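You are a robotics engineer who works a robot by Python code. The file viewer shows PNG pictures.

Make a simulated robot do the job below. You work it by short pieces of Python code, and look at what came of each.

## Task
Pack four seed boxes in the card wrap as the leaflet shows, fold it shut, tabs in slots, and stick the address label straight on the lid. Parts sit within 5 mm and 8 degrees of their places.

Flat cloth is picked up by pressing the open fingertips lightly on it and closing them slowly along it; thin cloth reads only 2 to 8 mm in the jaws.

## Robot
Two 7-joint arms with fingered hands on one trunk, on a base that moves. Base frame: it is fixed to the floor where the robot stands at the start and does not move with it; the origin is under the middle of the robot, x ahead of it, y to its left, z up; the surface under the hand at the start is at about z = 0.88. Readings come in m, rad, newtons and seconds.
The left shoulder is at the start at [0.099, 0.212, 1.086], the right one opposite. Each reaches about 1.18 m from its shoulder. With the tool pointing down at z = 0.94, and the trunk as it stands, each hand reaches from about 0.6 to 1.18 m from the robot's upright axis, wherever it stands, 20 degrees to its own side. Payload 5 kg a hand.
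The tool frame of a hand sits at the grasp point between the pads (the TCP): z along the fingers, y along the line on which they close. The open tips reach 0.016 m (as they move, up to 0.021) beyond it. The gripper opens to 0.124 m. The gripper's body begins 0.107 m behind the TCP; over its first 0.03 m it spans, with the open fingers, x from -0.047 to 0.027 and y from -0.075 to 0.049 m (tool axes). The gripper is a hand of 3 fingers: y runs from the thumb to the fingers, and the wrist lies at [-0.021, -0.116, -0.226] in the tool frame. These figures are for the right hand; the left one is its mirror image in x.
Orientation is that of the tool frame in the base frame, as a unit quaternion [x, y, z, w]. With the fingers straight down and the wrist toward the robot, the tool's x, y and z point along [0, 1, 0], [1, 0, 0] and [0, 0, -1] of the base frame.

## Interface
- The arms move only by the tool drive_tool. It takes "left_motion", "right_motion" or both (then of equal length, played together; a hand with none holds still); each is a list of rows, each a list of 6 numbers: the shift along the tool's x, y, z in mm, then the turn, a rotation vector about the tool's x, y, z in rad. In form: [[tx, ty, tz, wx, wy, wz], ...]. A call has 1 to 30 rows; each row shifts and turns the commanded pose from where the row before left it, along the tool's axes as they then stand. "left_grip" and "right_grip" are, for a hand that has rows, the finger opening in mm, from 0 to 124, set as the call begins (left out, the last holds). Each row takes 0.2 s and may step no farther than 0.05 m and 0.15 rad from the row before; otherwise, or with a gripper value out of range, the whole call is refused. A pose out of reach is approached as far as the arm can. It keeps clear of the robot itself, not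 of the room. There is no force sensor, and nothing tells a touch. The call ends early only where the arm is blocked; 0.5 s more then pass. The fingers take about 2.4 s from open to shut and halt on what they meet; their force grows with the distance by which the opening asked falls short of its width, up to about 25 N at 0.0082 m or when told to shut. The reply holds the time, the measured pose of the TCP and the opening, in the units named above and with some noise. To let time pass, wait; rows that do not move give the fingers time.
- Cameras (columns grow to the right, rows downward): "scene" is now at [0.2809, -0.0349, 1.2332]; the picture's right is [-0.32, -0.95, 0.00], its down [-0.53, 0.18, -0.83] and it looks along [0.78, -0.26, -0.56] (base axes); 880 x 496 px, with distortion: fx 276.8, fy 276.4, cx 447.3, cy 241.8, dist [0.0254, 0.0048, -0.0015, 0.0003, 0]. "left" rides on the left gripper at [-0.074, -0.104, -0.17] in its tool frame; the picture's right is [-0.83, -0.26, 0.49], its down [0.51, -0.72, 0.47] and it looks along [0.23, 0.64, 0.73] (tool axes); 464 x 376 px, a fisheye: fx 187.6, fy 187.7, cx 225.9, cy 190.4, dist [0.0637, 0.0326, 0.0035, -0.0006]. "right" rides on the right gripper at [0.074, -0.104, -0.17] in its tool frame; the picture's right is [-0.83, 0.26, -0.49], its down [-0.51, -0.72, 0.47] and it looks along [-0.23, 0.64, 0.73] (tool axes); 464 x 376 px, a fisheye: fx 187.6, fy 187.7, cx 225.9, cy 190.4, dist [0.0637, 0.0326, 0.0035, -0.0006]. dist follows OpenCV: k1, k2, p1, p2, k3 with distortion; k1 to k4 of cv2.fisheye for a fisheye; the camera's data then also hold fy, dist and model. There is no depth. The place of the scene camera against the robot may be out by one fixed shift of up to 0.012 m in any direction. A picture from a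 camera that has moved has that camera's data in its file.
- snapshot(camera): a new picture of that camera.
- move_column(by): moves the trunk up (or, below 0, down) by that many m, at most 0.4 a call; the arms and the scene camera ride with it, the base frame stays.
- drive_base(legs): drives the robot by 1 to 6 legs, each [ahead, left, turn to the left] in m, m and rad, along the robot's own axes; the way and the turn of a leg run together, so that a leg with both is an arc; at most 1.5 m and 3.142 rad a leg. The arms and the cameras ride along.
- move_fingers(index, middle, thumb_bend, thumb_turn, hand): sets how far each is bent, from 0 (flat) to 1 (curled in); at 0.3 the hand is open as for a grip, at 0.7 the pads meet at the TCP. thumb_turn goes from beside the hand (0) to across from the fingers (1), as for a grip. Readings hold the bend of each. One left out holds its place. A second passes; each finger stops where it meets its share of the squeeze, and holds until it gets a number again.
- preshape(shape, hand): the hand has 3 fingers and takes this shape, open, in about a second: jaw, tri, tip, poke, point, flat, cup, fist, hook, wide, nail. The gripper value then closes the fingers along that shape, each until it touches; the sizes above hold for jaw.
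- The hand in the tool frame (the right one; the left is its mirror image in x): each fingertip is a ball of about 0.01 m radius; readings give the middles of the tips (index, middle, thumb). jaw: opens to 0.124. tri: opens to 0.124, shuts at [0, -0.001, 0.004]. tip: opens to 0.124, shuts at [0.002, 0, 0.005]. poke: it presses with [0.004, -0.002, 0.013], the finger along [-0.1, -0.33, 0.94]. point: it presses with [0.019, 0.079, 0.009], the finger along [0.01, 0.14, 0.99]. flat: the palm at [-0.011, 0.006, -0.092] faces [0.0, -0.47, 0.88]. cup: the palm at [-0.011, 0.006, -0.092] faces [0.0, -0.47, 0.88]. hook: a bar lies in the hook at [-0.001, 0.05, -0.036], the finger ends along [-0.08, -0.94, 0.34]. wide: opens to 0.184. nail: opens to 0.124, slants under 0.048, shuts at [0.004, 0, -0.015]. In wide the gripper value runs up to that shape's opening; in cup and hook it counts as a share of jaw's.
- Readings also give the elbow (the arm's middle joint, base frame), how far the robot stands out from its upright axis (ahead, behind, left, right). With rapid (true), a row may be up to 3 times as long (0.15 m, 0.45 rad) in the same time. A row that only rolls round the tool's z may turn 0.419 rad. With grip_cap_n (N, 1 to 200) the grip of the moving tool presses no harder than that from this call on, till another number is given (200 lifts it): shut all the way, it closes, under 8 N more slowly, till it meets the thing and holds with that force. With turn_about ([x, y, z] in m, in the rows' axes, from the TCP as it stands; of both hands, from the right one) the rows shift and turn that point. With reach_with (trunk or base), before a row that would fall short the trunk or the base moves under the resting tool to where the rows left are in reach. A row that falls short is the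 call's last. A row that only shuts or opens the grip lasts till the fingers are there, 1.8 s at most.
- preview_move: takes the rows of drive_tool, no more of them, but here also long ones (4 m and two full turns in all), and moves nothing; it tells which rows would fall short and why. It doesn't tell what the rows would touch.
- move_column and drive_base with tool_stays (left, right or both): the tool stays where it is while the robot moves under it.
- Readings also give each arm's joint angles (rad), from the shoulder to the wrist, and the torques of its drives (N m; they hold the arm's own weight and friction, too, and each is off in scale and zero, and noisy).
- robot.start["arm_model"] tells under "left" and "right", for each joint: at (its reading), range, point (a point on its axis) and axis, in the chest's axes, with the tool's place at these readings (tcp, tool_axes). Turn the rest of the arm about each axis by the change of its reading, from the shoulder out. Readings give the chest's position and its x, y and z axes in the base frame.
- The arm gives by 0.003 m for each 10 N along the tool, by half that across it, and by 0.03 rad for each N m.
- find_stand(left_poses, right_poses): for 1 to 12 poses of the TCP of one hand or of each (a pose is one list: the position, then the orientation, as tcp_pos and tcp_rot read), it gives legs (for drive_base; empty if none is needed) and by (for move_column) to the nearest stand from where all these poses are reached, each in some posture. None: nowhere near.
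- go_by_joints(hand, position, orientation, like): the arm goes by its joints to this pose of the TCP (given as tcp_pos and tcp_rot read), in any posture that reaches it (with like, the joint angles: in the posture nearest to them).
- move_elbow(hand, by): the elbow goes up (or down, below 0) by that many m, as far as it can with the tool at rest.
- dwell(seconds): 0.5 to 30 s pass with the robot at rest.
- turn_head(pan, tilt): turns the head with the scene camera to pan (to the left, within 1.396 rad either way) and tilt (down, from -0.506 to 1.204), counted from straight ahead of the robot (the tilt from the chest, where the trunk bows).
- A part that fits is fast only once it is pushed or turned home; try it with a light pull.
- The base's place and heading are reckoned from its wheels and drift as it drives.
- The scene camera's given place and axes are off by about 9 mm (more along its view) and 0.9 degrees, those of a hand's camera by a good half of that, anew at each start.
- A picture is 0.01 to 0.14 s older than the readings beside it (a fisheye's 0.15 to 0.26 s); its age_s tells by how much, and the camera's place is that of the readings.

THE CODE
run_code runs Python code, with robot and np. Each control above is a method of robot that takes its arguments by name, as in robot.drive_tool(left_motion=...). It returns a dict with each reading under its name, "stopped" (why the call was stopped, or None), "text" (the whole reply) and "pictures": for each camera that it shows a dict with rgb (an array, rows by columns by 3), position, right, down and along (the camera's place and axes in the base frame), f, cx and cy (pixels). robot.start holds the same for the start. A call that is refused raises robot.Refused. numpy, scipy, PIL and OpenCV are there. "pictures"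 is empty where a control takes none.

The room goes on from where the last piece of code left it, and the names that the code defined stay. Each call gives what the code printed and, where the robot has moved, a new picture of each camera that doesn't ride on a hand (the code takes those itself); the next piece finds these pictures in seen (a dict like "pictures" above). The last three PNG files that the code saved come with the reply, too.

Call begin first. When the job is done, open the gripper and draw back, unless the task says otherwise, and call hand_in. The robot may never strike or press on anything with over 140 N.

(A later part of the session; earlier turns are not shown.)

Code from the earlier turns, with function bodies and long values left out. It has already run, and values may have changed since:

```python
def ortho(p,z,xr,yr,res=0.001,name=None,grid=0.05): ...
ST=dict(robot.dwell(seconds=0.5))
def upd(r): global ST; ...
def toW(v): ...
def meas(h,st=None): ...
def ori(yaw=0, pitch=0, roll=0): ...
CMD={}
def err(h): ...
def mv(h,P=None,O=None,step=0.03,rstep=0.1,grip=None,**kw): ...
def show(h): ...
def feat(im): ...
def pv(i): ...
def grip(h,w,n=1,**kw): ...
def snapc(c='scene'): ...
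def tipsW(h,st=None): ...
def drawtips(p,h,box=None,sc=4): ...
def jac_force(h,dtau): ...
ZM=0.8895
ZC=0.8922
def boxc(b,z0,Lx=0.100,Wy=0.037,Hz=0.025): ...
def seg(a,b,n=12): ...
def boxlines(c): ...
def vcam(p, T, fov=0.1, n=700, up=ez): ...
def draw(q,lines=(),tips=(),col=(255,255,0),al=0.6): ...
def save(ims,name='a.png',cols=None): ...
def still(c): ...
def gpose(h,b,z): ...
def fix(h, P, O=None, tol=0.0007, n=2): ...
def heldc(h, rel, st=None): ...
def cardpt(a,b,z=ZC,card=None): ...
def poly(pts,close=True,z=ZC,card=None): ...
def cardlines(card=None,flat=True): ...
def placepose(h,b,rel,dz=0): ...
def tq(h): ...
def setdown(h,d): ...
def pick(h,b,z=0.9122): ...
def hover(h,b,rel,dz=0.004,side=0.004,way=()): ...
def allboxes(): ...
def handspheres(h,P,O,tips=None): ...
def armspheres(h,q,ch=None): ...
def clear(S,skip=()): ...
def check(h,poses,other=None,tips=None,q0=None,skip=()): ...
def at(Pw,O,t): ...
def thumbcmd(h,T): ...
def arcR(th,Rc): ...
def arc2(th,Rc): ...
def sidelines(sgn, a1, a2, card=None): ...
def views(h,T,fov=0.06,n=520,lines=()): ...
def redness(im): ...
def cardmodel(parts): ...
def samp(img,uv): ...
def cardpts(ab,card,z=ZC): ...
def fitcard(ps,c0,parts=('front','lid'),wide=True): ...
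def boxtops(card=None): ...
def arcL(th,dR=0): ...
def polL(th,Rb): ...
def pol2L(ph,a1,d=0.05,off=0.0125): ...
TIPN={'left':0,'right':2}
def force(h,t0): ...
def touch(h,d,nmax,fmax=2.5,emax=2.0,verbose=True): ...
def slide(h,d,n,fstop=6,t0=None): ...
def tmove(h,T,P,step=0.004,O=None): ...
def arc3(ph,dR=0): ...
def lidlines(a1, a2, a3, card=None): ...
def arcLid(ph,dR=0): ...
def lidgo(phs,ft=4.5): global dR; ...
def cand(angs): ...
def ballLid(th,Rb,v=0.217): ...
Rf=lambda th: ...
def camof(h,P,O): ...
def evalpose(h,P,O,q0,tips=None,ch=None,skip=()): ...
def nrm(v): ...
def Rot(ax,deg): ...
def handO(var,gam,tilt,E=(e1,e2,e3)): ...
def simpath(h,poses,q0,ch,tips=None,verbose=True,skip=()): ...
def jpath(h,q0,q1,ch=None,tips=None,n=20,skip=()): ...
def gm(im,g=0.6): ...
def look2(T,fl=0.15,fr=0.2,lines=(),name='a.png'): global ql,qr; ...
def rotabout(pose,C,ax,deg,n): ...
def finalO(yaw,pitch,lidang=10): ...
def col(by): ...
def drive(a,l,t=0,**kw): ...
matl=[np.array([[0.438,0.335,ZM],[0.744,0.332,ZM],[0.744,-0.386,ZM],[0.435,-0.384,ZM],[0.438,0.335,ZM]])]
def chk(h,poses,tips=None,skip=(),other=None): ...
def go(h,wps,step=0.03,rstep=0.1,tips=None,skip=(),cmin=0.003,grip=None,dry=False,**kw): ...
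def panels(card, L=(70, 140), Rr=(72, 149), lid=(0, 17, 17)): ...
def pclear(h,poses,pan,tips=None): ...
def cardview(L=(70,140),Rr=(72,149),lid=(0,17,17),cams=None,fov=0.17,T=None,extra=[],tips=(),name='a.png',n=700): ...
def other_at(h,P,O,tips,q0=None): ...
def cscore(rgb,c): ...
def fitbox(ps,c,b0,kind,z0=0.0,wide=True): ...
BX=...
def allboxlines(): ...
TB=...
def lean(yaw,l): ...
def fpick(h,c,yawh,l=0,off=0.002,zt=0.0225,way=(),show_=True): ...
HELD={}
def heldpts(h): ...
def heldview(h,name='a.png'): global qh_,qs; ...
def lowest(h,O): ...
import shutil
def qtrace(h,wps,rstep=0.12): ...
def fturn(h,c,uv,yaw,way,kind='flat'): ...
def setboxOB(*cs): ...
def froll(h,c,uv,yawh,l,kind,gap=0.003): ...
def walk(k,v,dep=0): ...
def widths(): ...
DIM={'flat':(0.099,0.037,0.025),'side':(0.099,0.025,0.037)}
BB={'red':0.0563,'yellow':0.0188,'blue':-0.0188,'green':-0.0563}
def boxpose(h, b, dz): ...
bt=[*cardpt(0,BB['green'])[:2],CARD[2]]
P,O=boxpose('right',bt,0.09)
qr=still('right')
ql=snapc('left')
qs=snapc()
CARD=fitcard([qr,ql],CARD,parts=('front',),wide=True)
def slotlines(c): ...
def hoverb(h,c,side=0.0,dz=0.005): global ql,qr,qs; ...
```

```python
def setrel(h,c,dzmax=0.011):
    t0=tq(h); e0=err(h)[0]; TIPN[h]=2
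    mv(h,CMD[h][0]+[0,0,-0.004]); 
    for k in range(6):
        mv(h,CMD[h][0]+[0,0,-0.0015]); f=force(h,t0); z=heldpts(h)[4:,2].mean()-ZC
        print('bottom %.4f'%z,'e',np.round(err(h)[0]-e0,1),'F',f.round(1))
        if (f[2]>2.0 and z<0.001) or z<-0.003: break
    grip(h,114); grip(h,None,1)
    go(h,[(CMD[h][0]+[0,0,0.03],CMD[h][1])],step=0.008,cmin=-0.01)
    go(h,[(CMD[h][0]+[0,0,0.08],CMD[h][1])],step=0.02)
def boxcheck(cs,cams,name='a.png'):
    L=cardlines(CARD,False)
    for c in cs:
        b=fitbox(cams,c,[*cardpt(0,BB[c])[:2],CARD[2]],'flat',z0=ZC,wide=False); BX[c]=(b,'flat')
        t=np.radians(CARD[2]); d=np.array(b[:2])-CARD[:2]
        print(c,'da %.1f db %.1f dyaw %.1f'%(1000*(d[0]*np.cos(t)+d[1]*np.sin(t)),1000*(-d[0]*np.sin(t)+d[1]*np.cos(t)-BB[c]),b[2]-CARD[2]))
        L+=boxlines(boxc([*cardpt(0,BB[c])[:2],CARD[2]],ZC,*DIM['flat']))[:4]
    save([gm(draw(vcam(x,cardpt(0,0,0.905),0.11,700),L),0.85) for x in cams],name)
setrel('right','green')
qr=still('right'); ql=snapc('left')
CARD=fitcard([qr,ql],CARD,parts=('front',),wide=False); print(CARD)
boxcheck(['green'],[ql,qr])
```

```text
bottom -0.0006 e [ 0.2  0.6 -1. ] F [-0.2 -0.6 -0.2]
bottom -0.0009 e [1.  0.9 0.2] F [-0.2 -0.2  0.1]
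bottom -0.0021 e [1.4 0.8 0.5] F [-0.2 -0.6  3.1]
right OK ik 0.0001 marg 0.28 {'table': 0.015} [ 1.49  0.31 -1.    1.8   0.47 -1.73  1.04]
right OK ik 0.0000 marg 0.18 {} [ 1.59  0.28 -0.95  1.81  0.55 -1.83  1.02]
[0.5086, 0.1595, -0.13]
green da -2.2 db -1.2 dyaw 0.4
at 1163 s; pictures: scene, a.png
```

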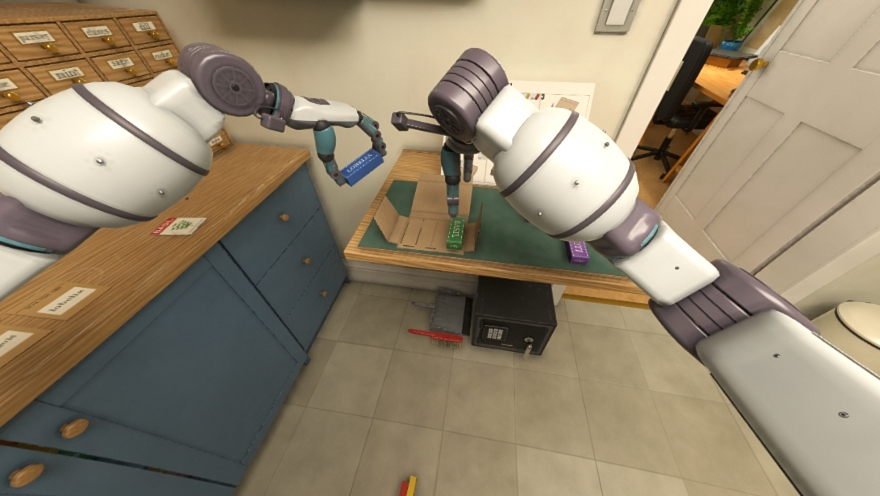

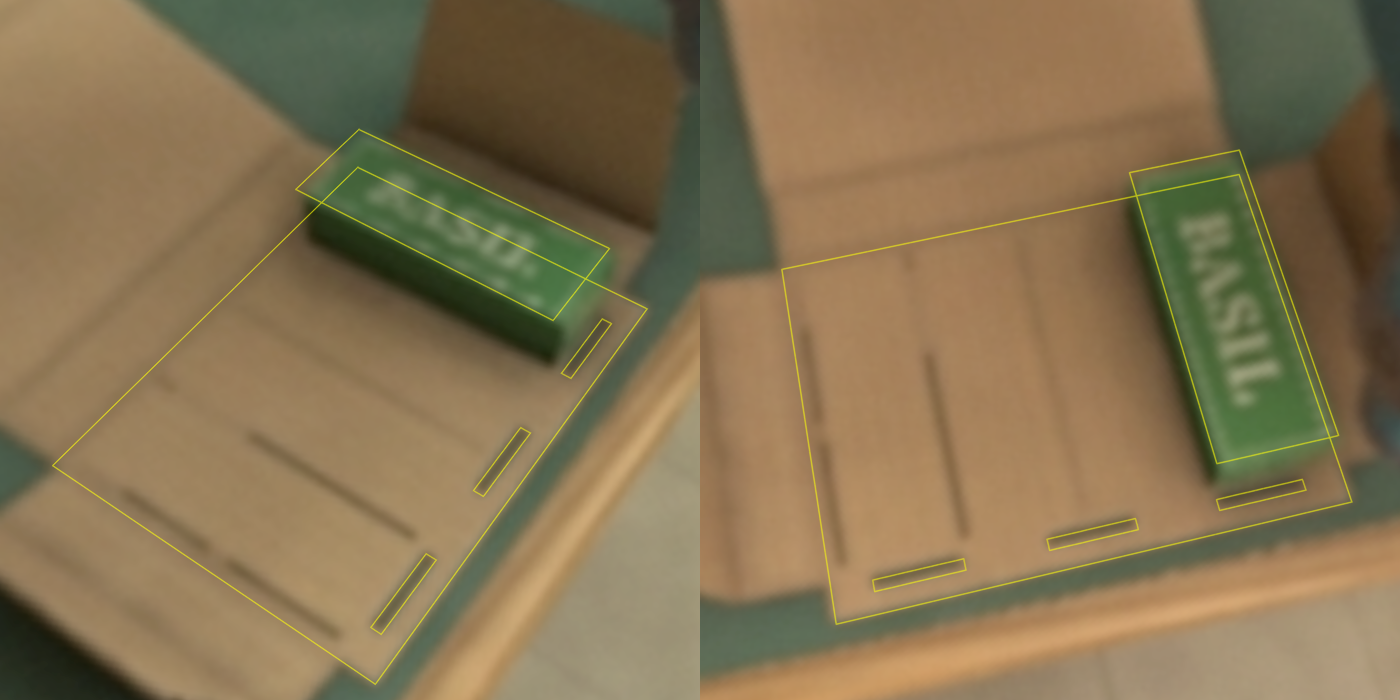

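```python
go('right',[([0.53,-0.02,1.08],ori(35,15))])
def hoverb(h,c,side=0.0,dz=0.005,da=0.0015):
    global ql,qr,qs
    bt=[*cardpt(da,BB[c]+side)[:2],CARD[2]]; P,O=boxpose(h,bt,dz)
    go(h,[(P+[0,0,0.1],O)])
    e=meas(h)[0]-CMD[h][0]
    go(h,[(P+[0,0,0.03]-e,O)],step=0.015); fix(h,P+[0,0,0.03],n=2,tol=0.0008)
    go(h,[(CMD[h][0]-[0,0,0.03],O)],step=0.008); show(h)
    qh=still(h); qo=snapc('left' if h=='right' else 'right'); qs=snapc()
    C=heldpts(h); print('bottom',C[4:].mean(0).round(4),np.round(bt,4))
    T=cardpt(0,BB[c],0.905)
    save([gm(draw(vcam(x,T,0.085,560),boxlines(C)+cardlines(CARD,False)),0.85) for x in (qo,qh,qs)],'a.png')
    return qh,qo
qh,qo=hoverb('left','blue',side=0.004)
```

```text
right OK ik 0.0000 marg 0.25 {} [ 1.5   0.65 -0.75  1.92  0.95 -1.27  0.34]
left OK ik 0.0000 marg 0.30 {} [ 1.54  0.61 -0.88  1.94  0.7  -1.71  0.93]
left OK ik 0.0002 marg 0.31 {} [ 1.45  0.62 -0.9   1.94  0.62 -1.62  0.94]
left OK ik 0.0001 marg 0.40 {'table': 0.014} [ 1.41  0.62 -0.93  1.92  0.59 -1.58  0.95]
left P [0.5099 0.1427 0.9191] err [ 0.2  0.8 -0.8] [ 0.41 -0.03 -0.07] w 0.0967 q [1.415, 0.627, -0.939, 1.922, 0.586, -1.574, 0.953] elb [0.162 0.515 1.01 ]
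bottom [0.5103 0.1442 0.8962] [ 0.5101  0.1447 -0.13  ]
at 1172 s; pictures: scene, a.png
```

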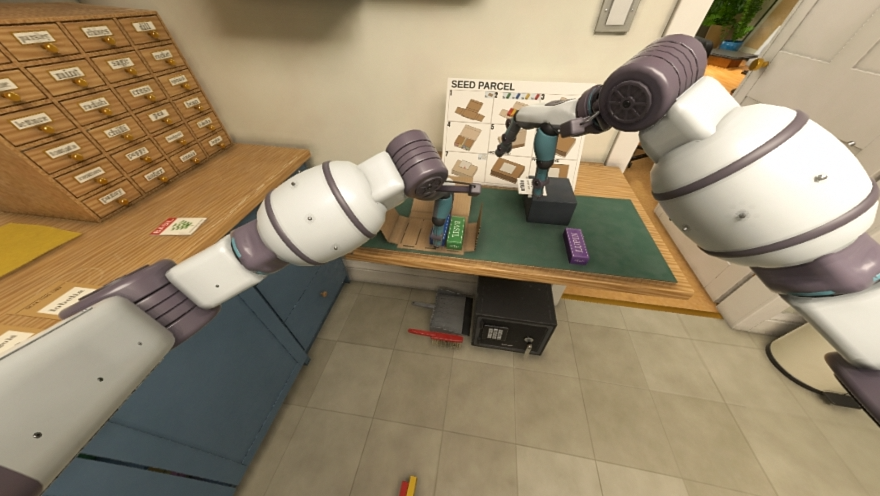

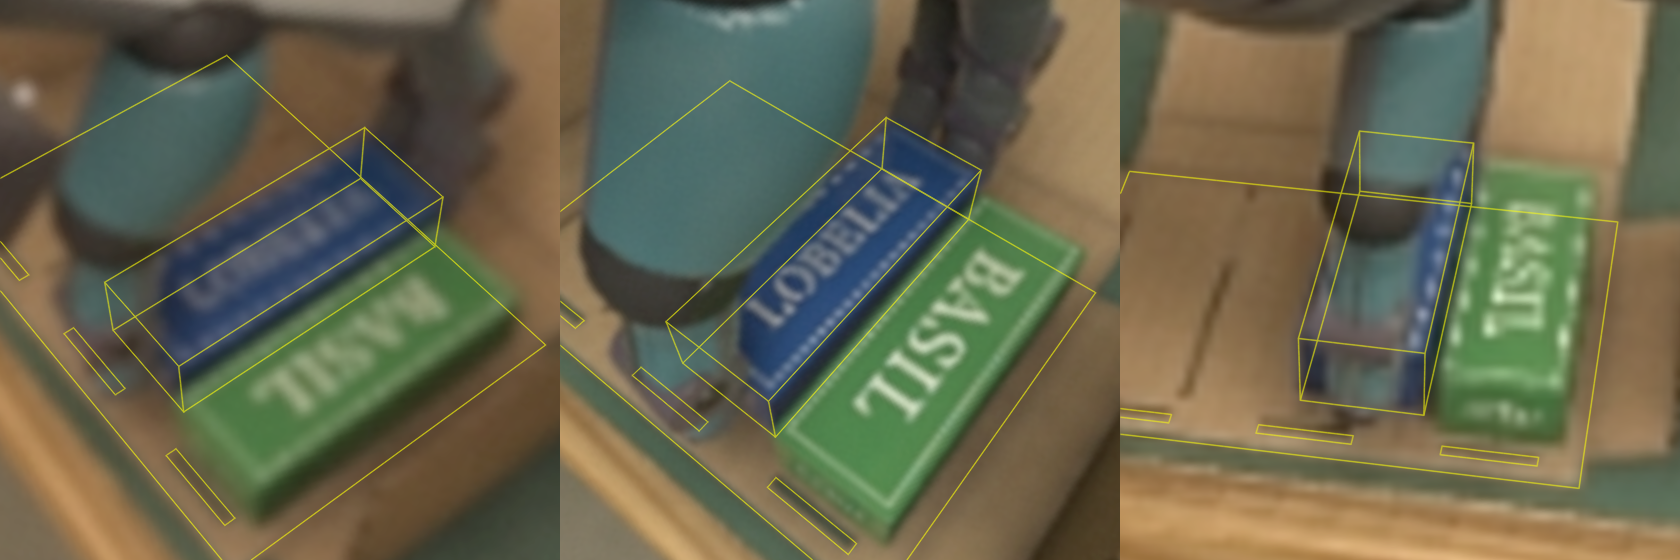

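```python
mv('left',CMD['left'][0]+[-0.0005,-0.0035,0.001],step=0.002)
setrel('left','blue')
ql=still('left'); qr=snapc('right')
CARD=fitcard([qr,ql],CARD,parts=('front',),wide=False); print(CARD)
boxcheck(['green','blue'],[ql,qr])
```

```text
bottom 0.0004 e [1.5 1.5 1.5] F [1.  0.9 2.7]
left OK ik 0.0001 marg 0.39 {'table': 0.017} [ 1.44  0.62 -0.92  1.94  0.62 -1.61  0.95]
left OK ik 0.0000 marg 0.28 {} [ 1.54  0.59 -0.87  1.94  0.7  -1.73  0.93]
[0.5078, 0.1593, -0.0005]
green da -2.2 db 0.6 dyaw -0.2
blue da 2.2 db 3.5 dyaw -0.1
at 1178 s; pictures: scene, a.png
```

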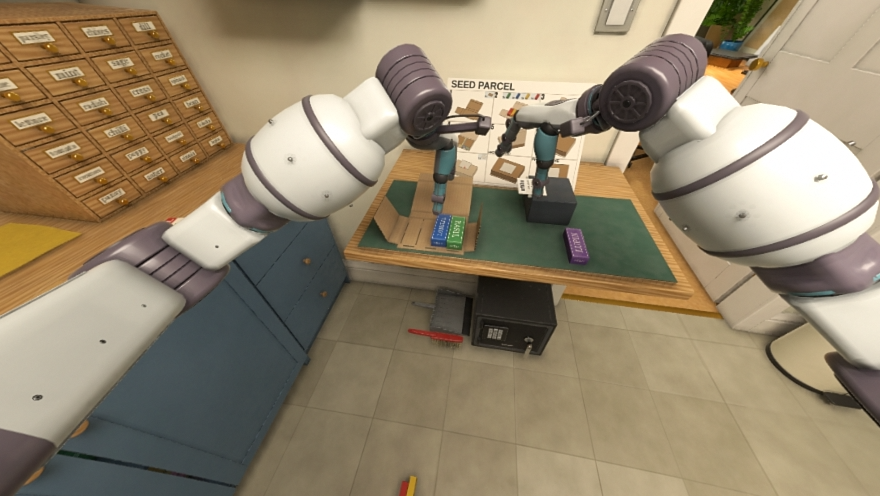

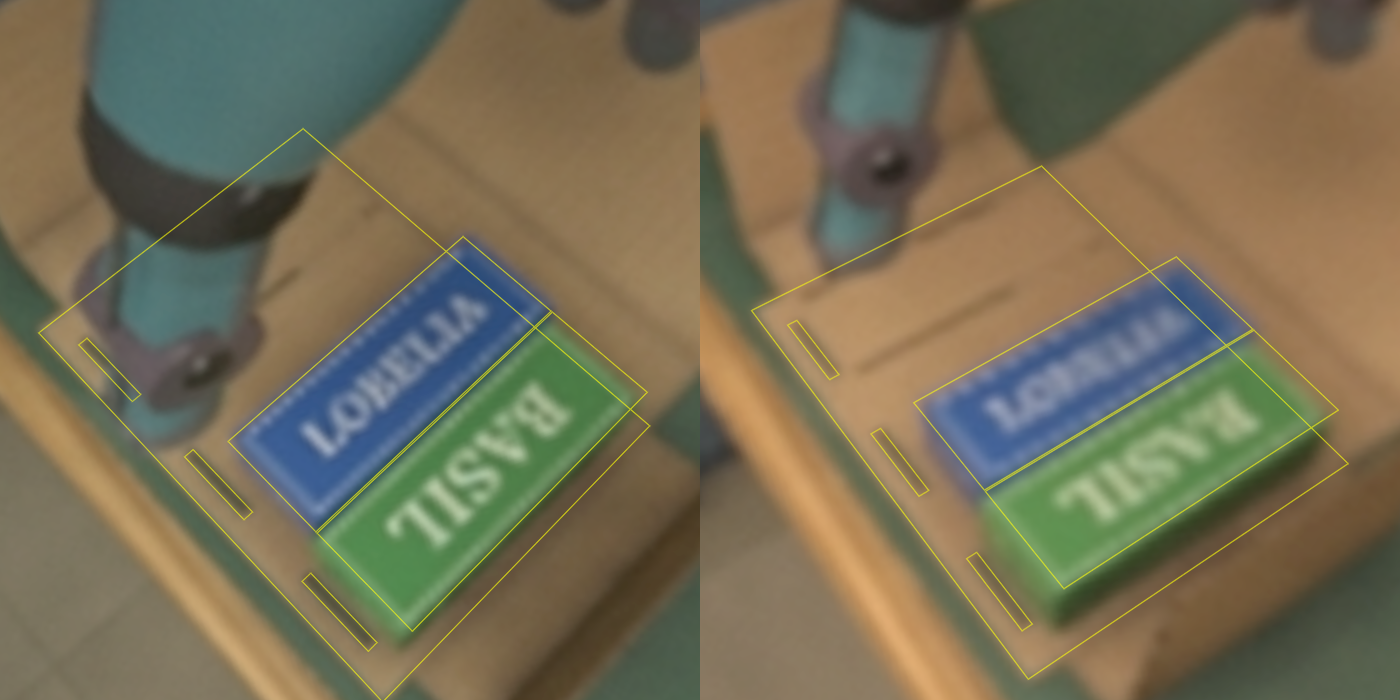

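```python
go('right',[([0.49,-0.2,1.08],ori(10,15))],tips=TB['right'],grip=120); go('left',[([0.49,0.14,1.06],ori(-10,15))],tips=TB['left'],grip=120)
drive(-0.28,-0.06)
go('right',[([0.2,-0.28,0.95],ori(10,15))]); go('left',[([0.2,0.1,1.0],ori(-10,15))])
print(toW(ST['left_elbow']))
col(-0.22); col(-0.204)
upd(robot.turn_head(pan=0.2,tilt=0.9))
go('left',[([0.2,0.38,0.40],ori(-20,10))])
go('right',[([0.14,-0.05,0.33],ori(10,5)),([0.08,0.11,0.12],ori(0,0))])
qr=still('right')
DIM={'flat':(0.0985,0.0365,0.0245),'side':(0.0985,0.0245,0.0365)}
for c in ('yellow','red'): BX[c]=(fitbox([qr],c,*BX[c]),'side')
print(BX)
save([ortho(qr,0.0365,(-0.02,0.16),(0.13,0.28),0.00025,None,0.02)],'a.png')
```

```text
right OK ik 0.0000 marg 0.40 {} [ 1.35  0.94 -0.6   2.12  0.81 -1.37  0.66]
left OK ik 0.0000 marg 0.33 {} [ 1.48  0.71 -0.83  2.13  0.61 -1.52  0.87]
drive None [-0.532 -0.012  0.   ] -0.014 [0.208 0.08  1.06 ] [ 0.208 -0.259  1.08 ]
right OK ik 0.0000 marg 0.40 {} [ 1.11  1.   -0.63  2.1   0.66 -1.12  0.68]
left OK ik 0.0000 marg 0.36 {} [ 1.38  0.77 -0.86  2.16  0.54 -1.42  0.89]
[-0.15764418  0.50987148  1.0222    ]
col None [-0.206, 0.358] [-0.435 -0.011  1.028] [0.202 0.101 0.782] [ 0.199 -0.28   0.731]
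col None [-0.002, 0.562] [-0.378 -0.012  0.828] [0.203 0.102 0.576] [ 0.2   -0.279  0.526]
left OK ik 0.0000 marg 0.13 {} [ 0.74  0.79  0.13  2.05  0.92 -1.09 -0.08]
right OK ik 0.0000 marg 0.16 {} [ 0.9   0.13 -0.9   1.73 -0.39 -1.28  0.96]
{'green': ([0.5056, 0.1036, -0.212], 'flat'), 'blue': ([0.51, 0.144, -0.0676], 'flat'), 'yellow': ([0.0733, 0.1943, -2.8033], 'side'), 'red': ([0.0548, 0.22, -2.5876], 'side')}
at 1202 s; pictures: scene, a.png
```

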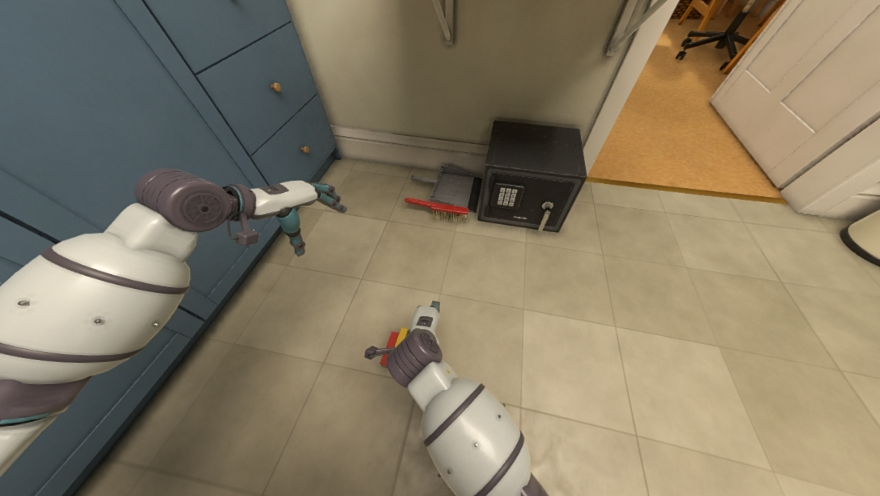

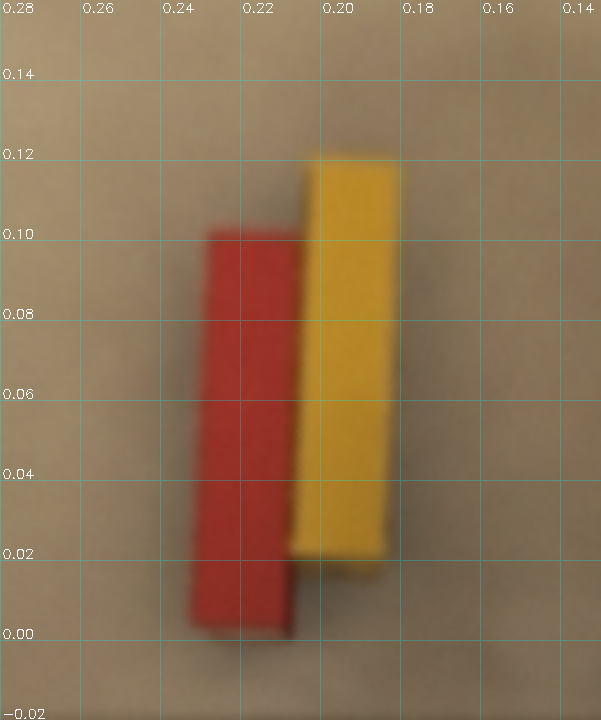

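```python
BX['yellow']=([0.071,0.1935,-2.6],'side'); BX['red']=([0.053,0.2183,-2.4],'side')
def fpick(h,c,yawh,l=0,off=0.002,zt=0.0225,way=(),show_=True,refit=True):
    b,k=BX[c]; O=lean(yawh,l); sx=1 if h=='right' else -1
    Hh_=DIM[k][2]; zt=zt+(Hh_-0.025)*0.5
    Pg=np.array([b[0],b[1],zt-0.005])-O[:,2]*0.005+O[:,0]*off*sx
    go(h,list(way)+[(Pg+[0,0,0.07],O)],tips=TB[h],grip=122); fix(h,Pg+[0,0,0.07],n=1)
    q=still(h); b2=fitbox([q],c,b,k,wide=False) if refit else b; print('refit',b2)
    d=np.array([b2[0]-b[0],b2[1]-b[1],0]); BX[c]=(b2,k)
    if np.linalg.norm(d)>0.008: raise RuntimeError('box moved?')
    go(h,[(CMD[h][0]+d+[0,0,-0.045],O),(CMD[h][0]+d+[0,0,-0.07],O)],step=0.012,tips=TB[h],cmin=-0.002); show(h)
    grip(h,80,grip_cap_n=8); print('width',ST[h+'_gripper_width'],ST[h+'_fingertips'])
    Pm,Om=meas(h); C=boxc(b2,0,*DIM[k]); rel=(C-Pm)@Om
    rel[:,1]-=rel[:,1].mean()-0.5*(ST[h+'_fingertips'][0][1]+ST[h+'_fingertips'][2][1])
    mv(h,CMD[h][0]+[0,0,0.06],step=0.012); print('after lift',ST[h+'_gripper_width'])
    HELD[h]=rel
    if show_: heldview(h)
upd(robot.move_elbow(hand='right',by=0.04))
fpick('right','yellow',-2.6,0,0.0025,zt=0.0255,refit=False)
```

```text
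right OK ik 0.0000 marg 0.49 {} [ 1.17  0.09 -1.28  1.55 -0.28 -1.4   1.36]
refit [0.071, 0.1935, -2.6]
right OK ik 0.0002 marg 0.46 {'floor': 0.015} [ 1.15  0.06 -1.3   1.36 -0.32 -1.26  1.43]
right P [0.0719 0.1966 0.0295] err [-0.4 -1.5 -1.8] [-0.14 -0.18  0.01] w 0.1214 q [1.159, 0.061, -1.309, 1.363, -0.314, -1.257, 1.431] elb [-0.202 -0.218  0.362]
width 0.1021 [[0.009, 0.054, 0.0049], [-0.0162, 0.0549, 0.0051], [-0.0005, -0.0622, 0.0051]]
after lift 0.1018
at 1210 s; pictures: scene, a.png
```

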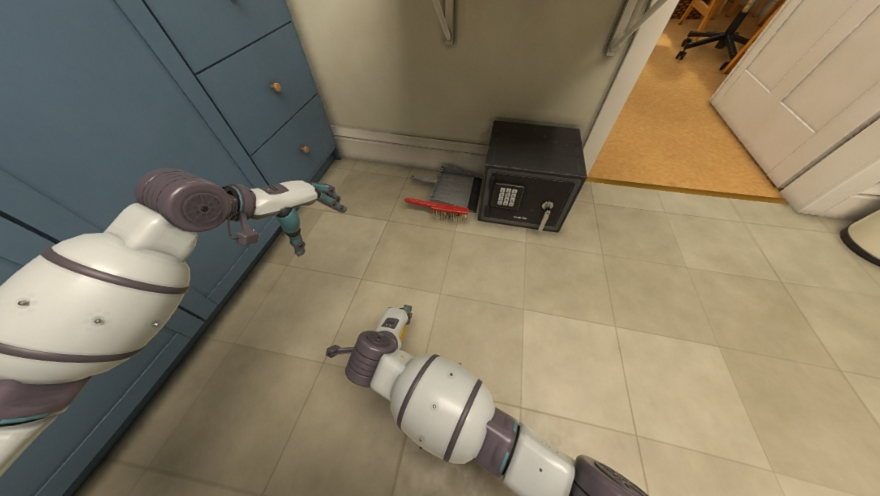

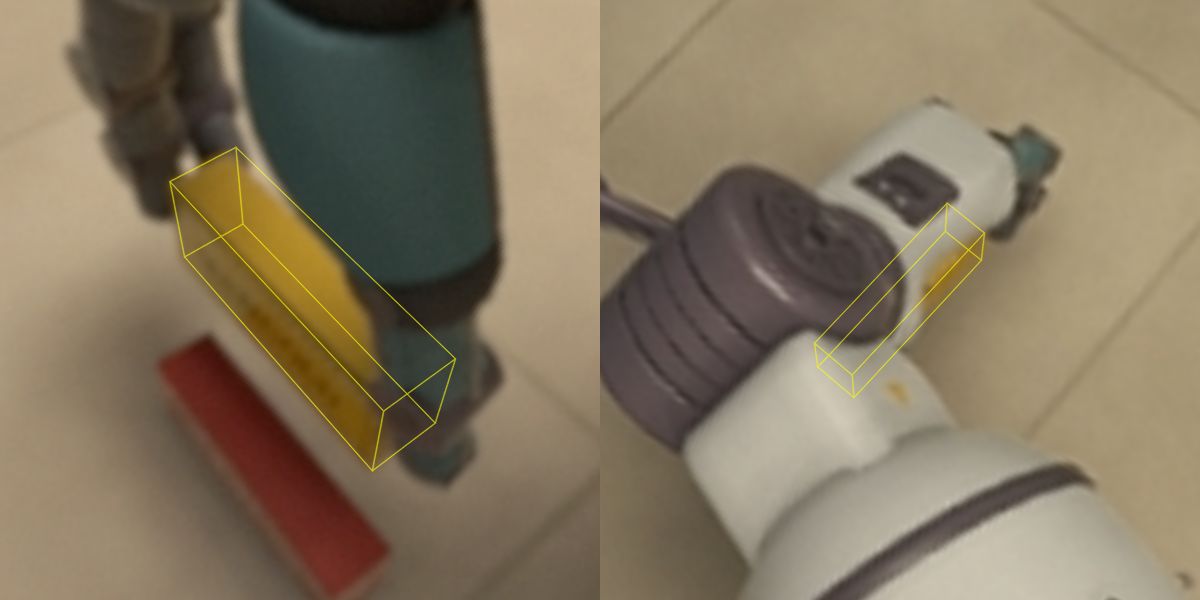

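```python
setboxOB('red')
froll('right','yellow',(0.0,0.05),52,64,'flat',gap=0.002)
```

```text
right OK ik 0.0000 marg 0.53 {} [ 1.17  0.45 -1.05  1.22  2.04 -0.97 -0.64]
right OK ik 0.0000 marg 0.76 {'floor': 0.014} [ 1.16  0.36 -1.01  1.04  2.04 -1.03 -0.75]
right P [-0.0007  0.0492  0.0302] err [-0.7 -0.8 -0.7] [ 0.02 -0.09 -0.32] w 0.1001 q [1.157, 0.342, -1.0, 0.997, 2.042, -1.042, -0.785] elb [-0.198 -0.357  0.386]
box centre [-0.01   0.051  0.023] lowest 0.0036
right OK ik 0.0000 marg 0.63 {'floor': 0.021} [ 1.29  0.6  -1.47  1.89  0.17 -0.8   0.61]
yellow [-0.0031, 0.048, 53.6414]
at 1226 s; pictures: scene, a.png
```

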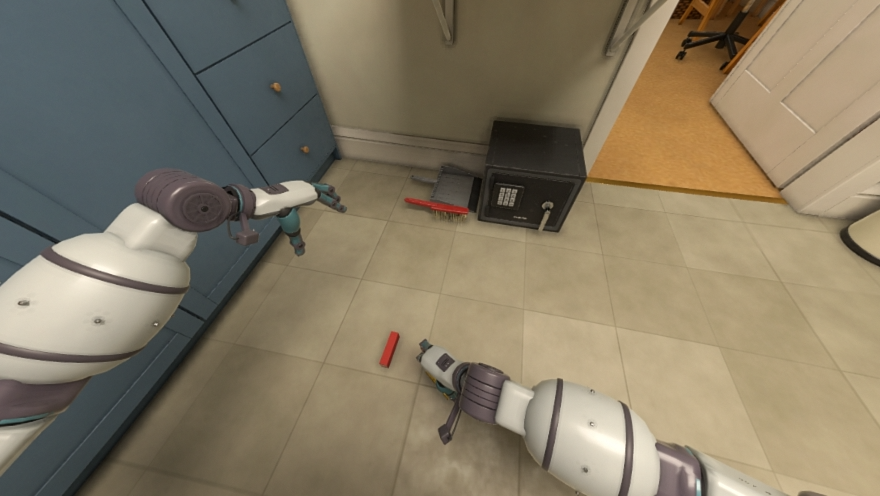

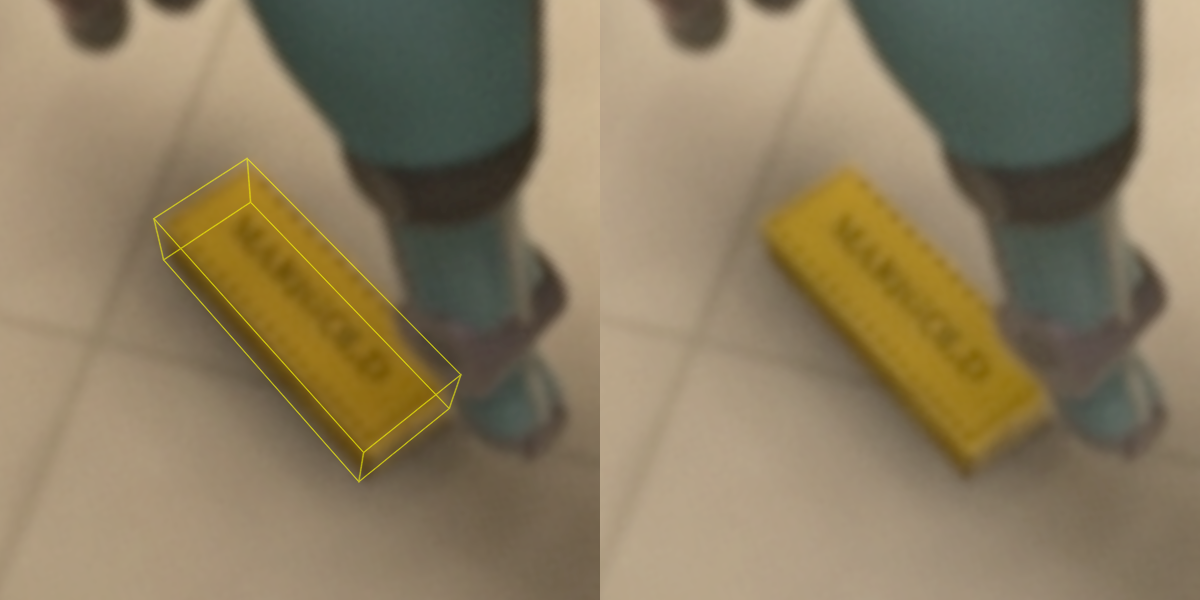

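```python
go('right',[([0.1,-0.1,0.2],ori(30,5)),([0.18,-0.28,0.3],ori(10,10))])
b=BX['yellow'][0]; BX['yellow']=([b[0],b[1],-128.5],'flat')
fpick('left','yellow',-128.5,0,0.003,way=[([0.15,0.25,0.25],ori(-64))])
shutil.copy('a.png','b.png')
assert 0.09<ST['left_gripper_width']<0.106
go('left',[([0.1,0.15,0.2],ori(-70,5)),([0.2,0.42,0.38],ori(-20,10))],rstep=0.1)
setboxOB()
fpick('right','red',-2.4,-5,0.003,way=[([0.14,0.0,0.22],ori(10,5))])
```

```text
right OK ik 0.0000 marg 0.40 {} [ 1.27  1.13 -1.01  2.11  0.23 -0.83  1.08]
left OK ik 0.0000 marg 0.47 {} [ 1.06  0.53 -0.84  1.67  1.18 -1.41 -1.56]
refit [-0.0027, 0.0491, -126.305]
left OK ik 0.0002 marg 0.61 {'floor': 0.006} [ 1.06  0.47 -0.86  1.49  1.16 -1.33 -1.69]
left P [-0.0041  0.0504  0.0222] err [-0.6  1.   0. ] [0.16 0.2  0.17] w 0.1177 q [1.054, 0.476, -0.859, 1.496, 1.164, -1.33, -1.682] elb [-0.241  0.394  0.391]
width 0.0975 [[-0.0092, 0.0592, 0.0051], [0.016, 0.059, 0.0049], [0.0002, -0.0574, 0.0036]]
after lift 0.0987
left OK ik 0.0000 marg 0.52 {} [ 0.7   0.82  0.17  1.98  0.99 -1.02 -0.17]
right OK ik 0.0000 marg 0.39 {} [ 1.16  0.01 -1.31  1.47 -0.32 -1.48  1.33]
refit [0.0527, 0.2208, -3.8437]
right OK ik 0.0002 marg 0.37 {'floor': 0.013} [ 1.16 -0.03 -1.34  1.29 -0.35 -1.34  1.41]
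right P [0.0528 0.2269 0.0272] err [-0.3  1.1 -2.2] [0.07 0.09 0.04] w 0.1174 q [1.15, -0.031, -1.328, 1.279, -0.353, -1.337, 1.403] elb [-0.205 -0.175  0.362]
width 0.0993 [[0.0077, 0.0583, 0.0047], [-0.0156, 0.0591, 0.0044], [0.0003, -0.0577, 0.0035]]
after lift 0.0993
at 1256 s; pictures: scene, b.png, a.png
```

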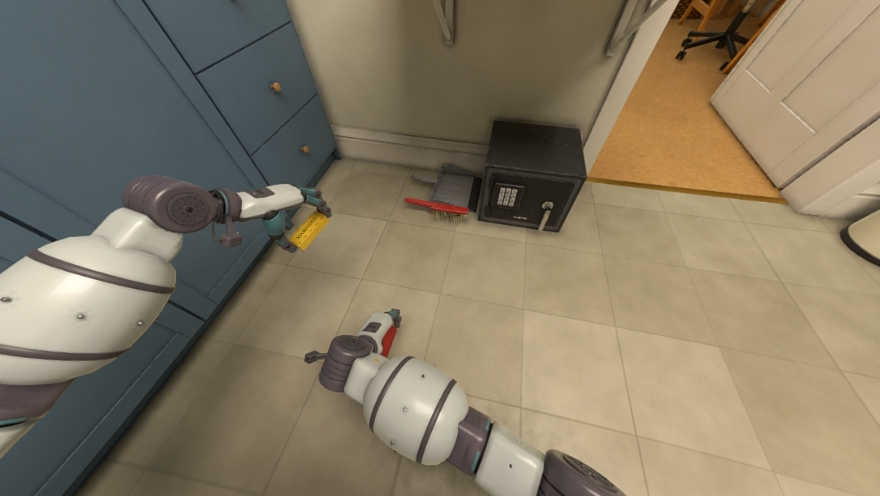

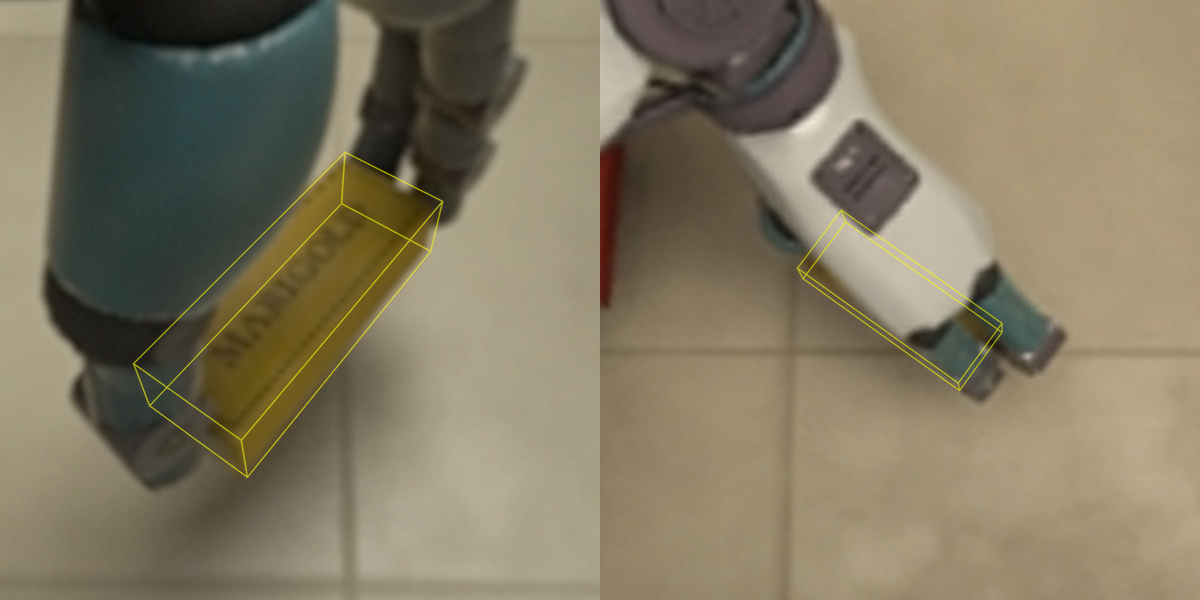

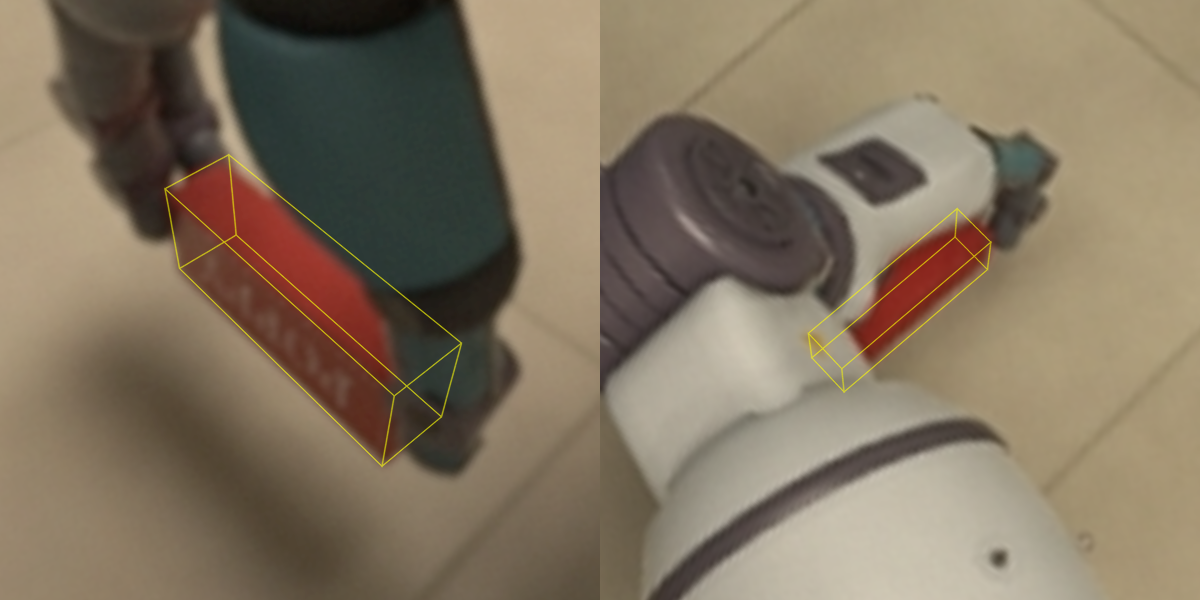

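```python
froll('right','red',(0.03,0.03),46,62,'flat',gap=0.002)
```

```text
right OK ik 0.0000 marg 0.46 {} [ 1.13  0.46 -0.95  1.24  2.   -0.93 -0.61]
right OK ik 0.0000 marg 0.79 {'floor': 0.015} [ 1.13  0.38 -0.93  1.06  2.02 -0.98 -0.73]
right P [0.03   0.0322 0.0314] err [-0.5  1.  -0.6] [-0.14 -0.01 -0.08] w 0.0959 q [1.127, 0.36, -0.911, 1.021, 2.004, -0.993, -0.759] elb [-0.211 -0.365  0.384]
box centre [0.026 0.037 0.023] lowest 0.0031
right OK ik 0.0000 marg 0.66 {'floor': 0.021} [ 1.27  0.59 -1.39  1.85  0.17 -0.82  0.64]
red [0.0296, 0.0338, 45.1886]
at 1270 s; pictures: scene, a.png
```

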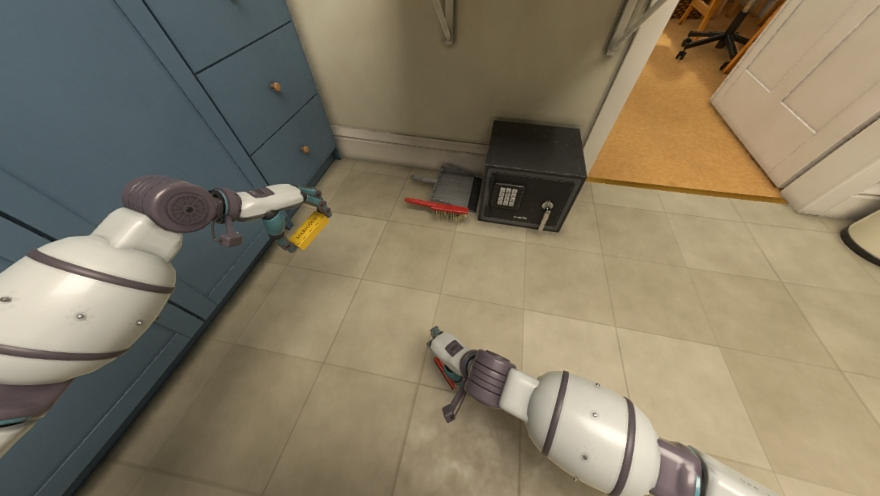

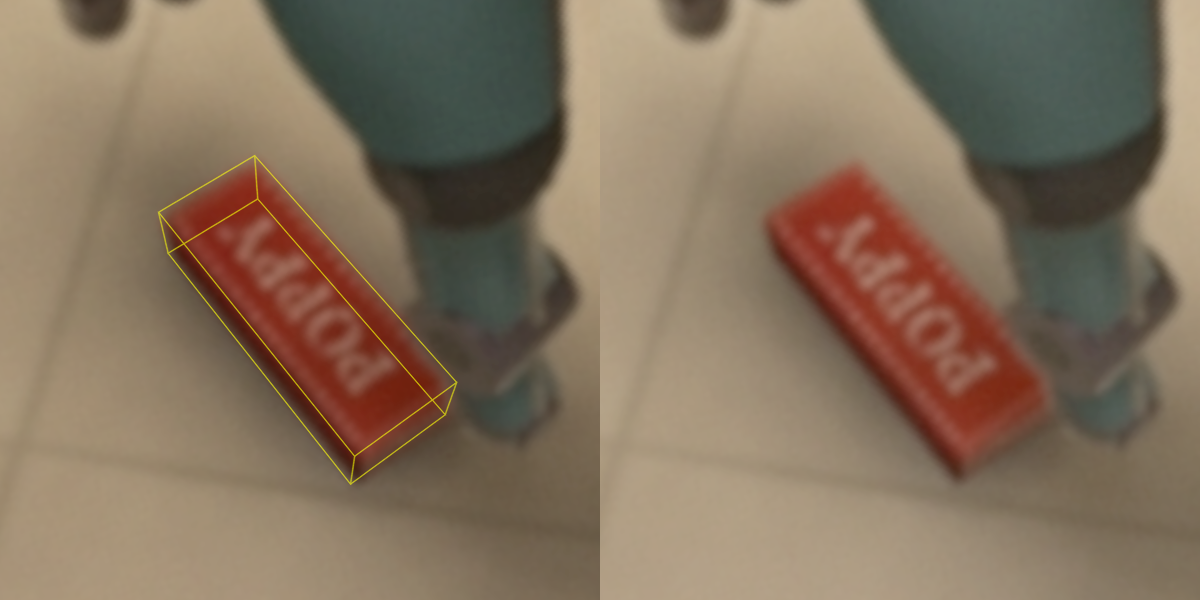

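```python
fpick('right','red',45.2,0,0.003)
assert 0.09<ST['right_gripper_width']<0.106
go('right',[([0.1,-0.1,0.2],ori(25,5)),([0.21,-0.24,0.42],ori(10,10))])
go('left',[([0.2,0.14,0.42],ori(-15,10))])
col(0.21); col(0.214); widths()
upd(robot.turn_head(pan=0.15,tilt=0.75))
go('left',[([0.21,0.12,1.06],ori(-15,15))]); go('right',[([0.22,-0.24,1.08],ori(10,15))])
drive(0.295,0.07,0.01); widths()
qs=snapc(); save([draw(vcam(qs,[0.59,0.0,ZM],0.5,1000),matl+cardlines(CARD,False))],'b.png')
```

```text
right OK ik 0.0001 marg 0.67 {} [ 1.25  0.59 -1.37  1.84  0.16 -0.82  0.64]
refit [0.0299, 0.0329, 45.224]
right OK ik 0.0002 marg 0.69 {'floor': 0.009} [ 1.21  0.53 -1.37  1.67  0.11 -0.69  0.64]
right P [0.0285 0.0366 0.0229] err [ 0.1  0.9 -1.7] [-0.13  0.39  0.12] w 0.1236 q [1.216, 0.532, -1.382, 1.663, 0.119, -0.686, 0.644] elb [-0.198 -0.438  0.417]
width 0.1001 [[0.0084, 0.0574, 0.0052], [-0.0152, 0.0582, 0.0048], [-0.0001, -0.059, 0.0041]]
after lift 0.1002
right OK ik 0.0000 marg 0.29 {} [ 1.42  1.09 -0.91  2.22  0.46 -1.07  0.95]
left OK ik 0.0000 marg 0.26 {} [ 0.97  0.46 -0.27  2.25  0.34 -1.4   0.29]
col None [-0.212, 0.352] [-0.435 -0.011  1.034] [0.2   0.139 0.629] [ 0.209 -0.239  0.627]
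col None [-0.426, 0.138] [-0.477 -0.01   1.239] [0.199 0.139 0.844] [ 0.21  -0.239  0.842]
widths 0.0949 0.0971
left OK ik 0.0000 marg 0.31 {} [ 1.15  0.38 -0.29  2.13  0.48 -1.69  0.32]
right OK ik 0.0000 marg 0.42 {} [ 1.22  0.67 -0.35  2.09  0.67 -1.56  0.46]
drive None [-0.236  0.056  0.   ] -0.001 [0.509 0.194 1.06 ] [ 0.521 -0.167  1.08 ]
widths 0.0975 0.0971
at 1298 s; pictures: scene, a.png, b.png
```

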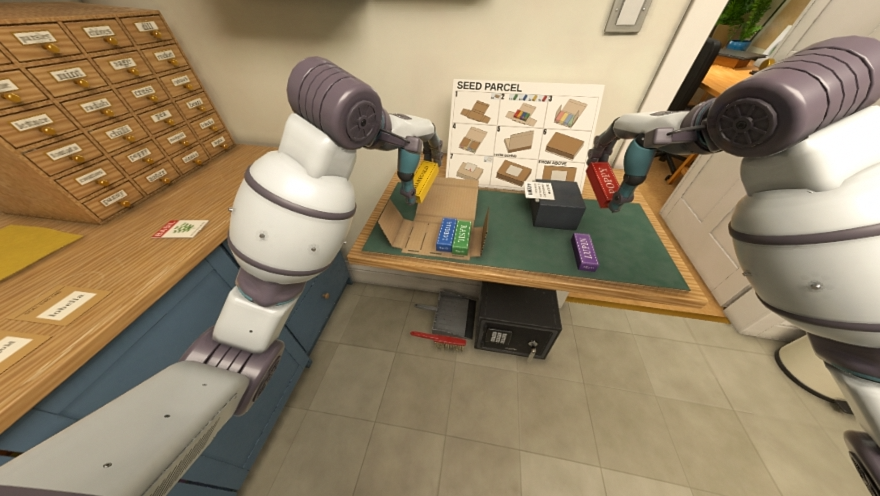

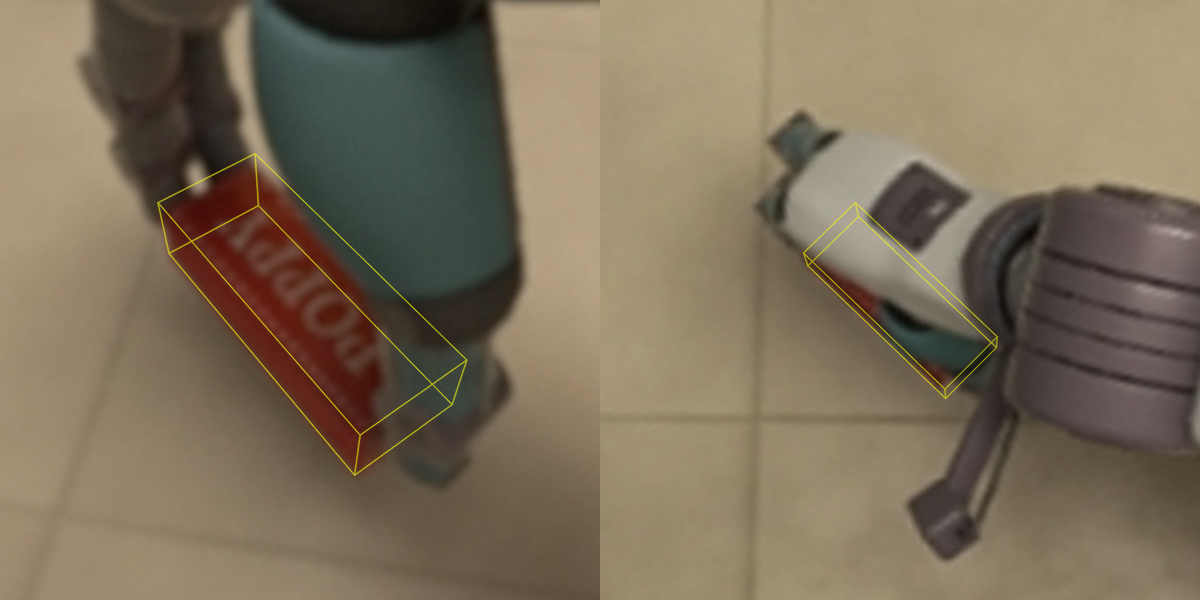

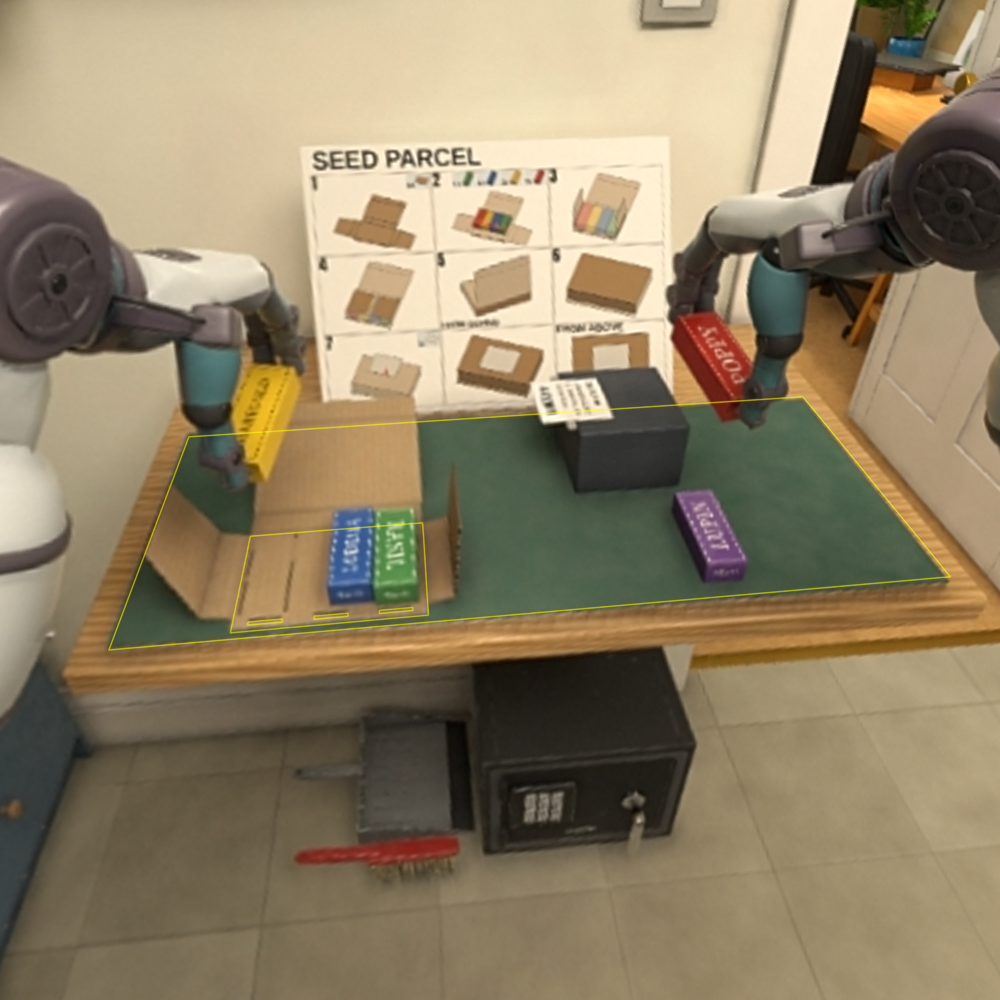

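```python
upd(robot.move_elbow(hand='left',by=0.15)); upd(robot.move_elbow(hand='right',by=0.1))
DIM={'flat':(0.099,0.037,0.025),'side':(0.099,0.025,0.037)}
go('right',[([0.53,-0.02,1.08],ori(35,15))])
go('left',[([0.51,0.2,1.02],ori(0,0))])
ql=still('left'); qr=snapc('right')
CARD=fitcard([qr,ql],CARD,parts=('front',),wide=True); print(CARD,fitcard([qr],CARD,parts=('front',),wide=False),fitcard([ql],CARD,parts=('front',),wide=False))
boxcheck(['green','blue'],[ql,qr],'b.png')
qh,qo=hoverb('left','yellow',side=0.005,da=0.0005)
```

```text
right OK ik 0.0000 marg 0.44 {} [ 1.49  0.7  -0.74  1.97  0.97 -1.26  0.36]
left OK ik 0.0000 marg 0.31 {} [ 1.5   0.69 -0.83  2.    0.73 -1.7   0.91]
[0.5088, 0.16, -0.2282] [0.5081, 0.1587, -0.3574] [0.5091, 0.1605, -0.3778]
green da -1.7 db 0.5 dyaw 0.6
blue da 2.6 db 0.5 dyaw -1.1
left OK ik 0.0000 marg 0.32 {} [ 1.5   0.66 -0.83  1.99  0.73 -1.69  0.89]
left OK ik 0.0002 marg 0.33 {} [ 1.41  0.67 -0.87  1.98  0.65 -1.59  0.9 ]
left OK ik 0.0001 marg 0.42 {'table': 0.015} [ 1.37  0.68 -0.89  1.97  0.62 -1.55  0.9 ]
left P [0.5087 0.1811 0.9196] err [-0.4  0.2 -0.9] [-0.07 -0.09  0.07] w 0.0955 q [1.377, 0.688, -0.899, 1.979, 0.623, -1.548, 0.913] elb [0.151 0.552 1.003]
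bottom [0.5097 0.1827 0.8976] [ 0.5094  0.1838 -0.2282]
at 1309 s; pictures: scene, b.png, a.png
```

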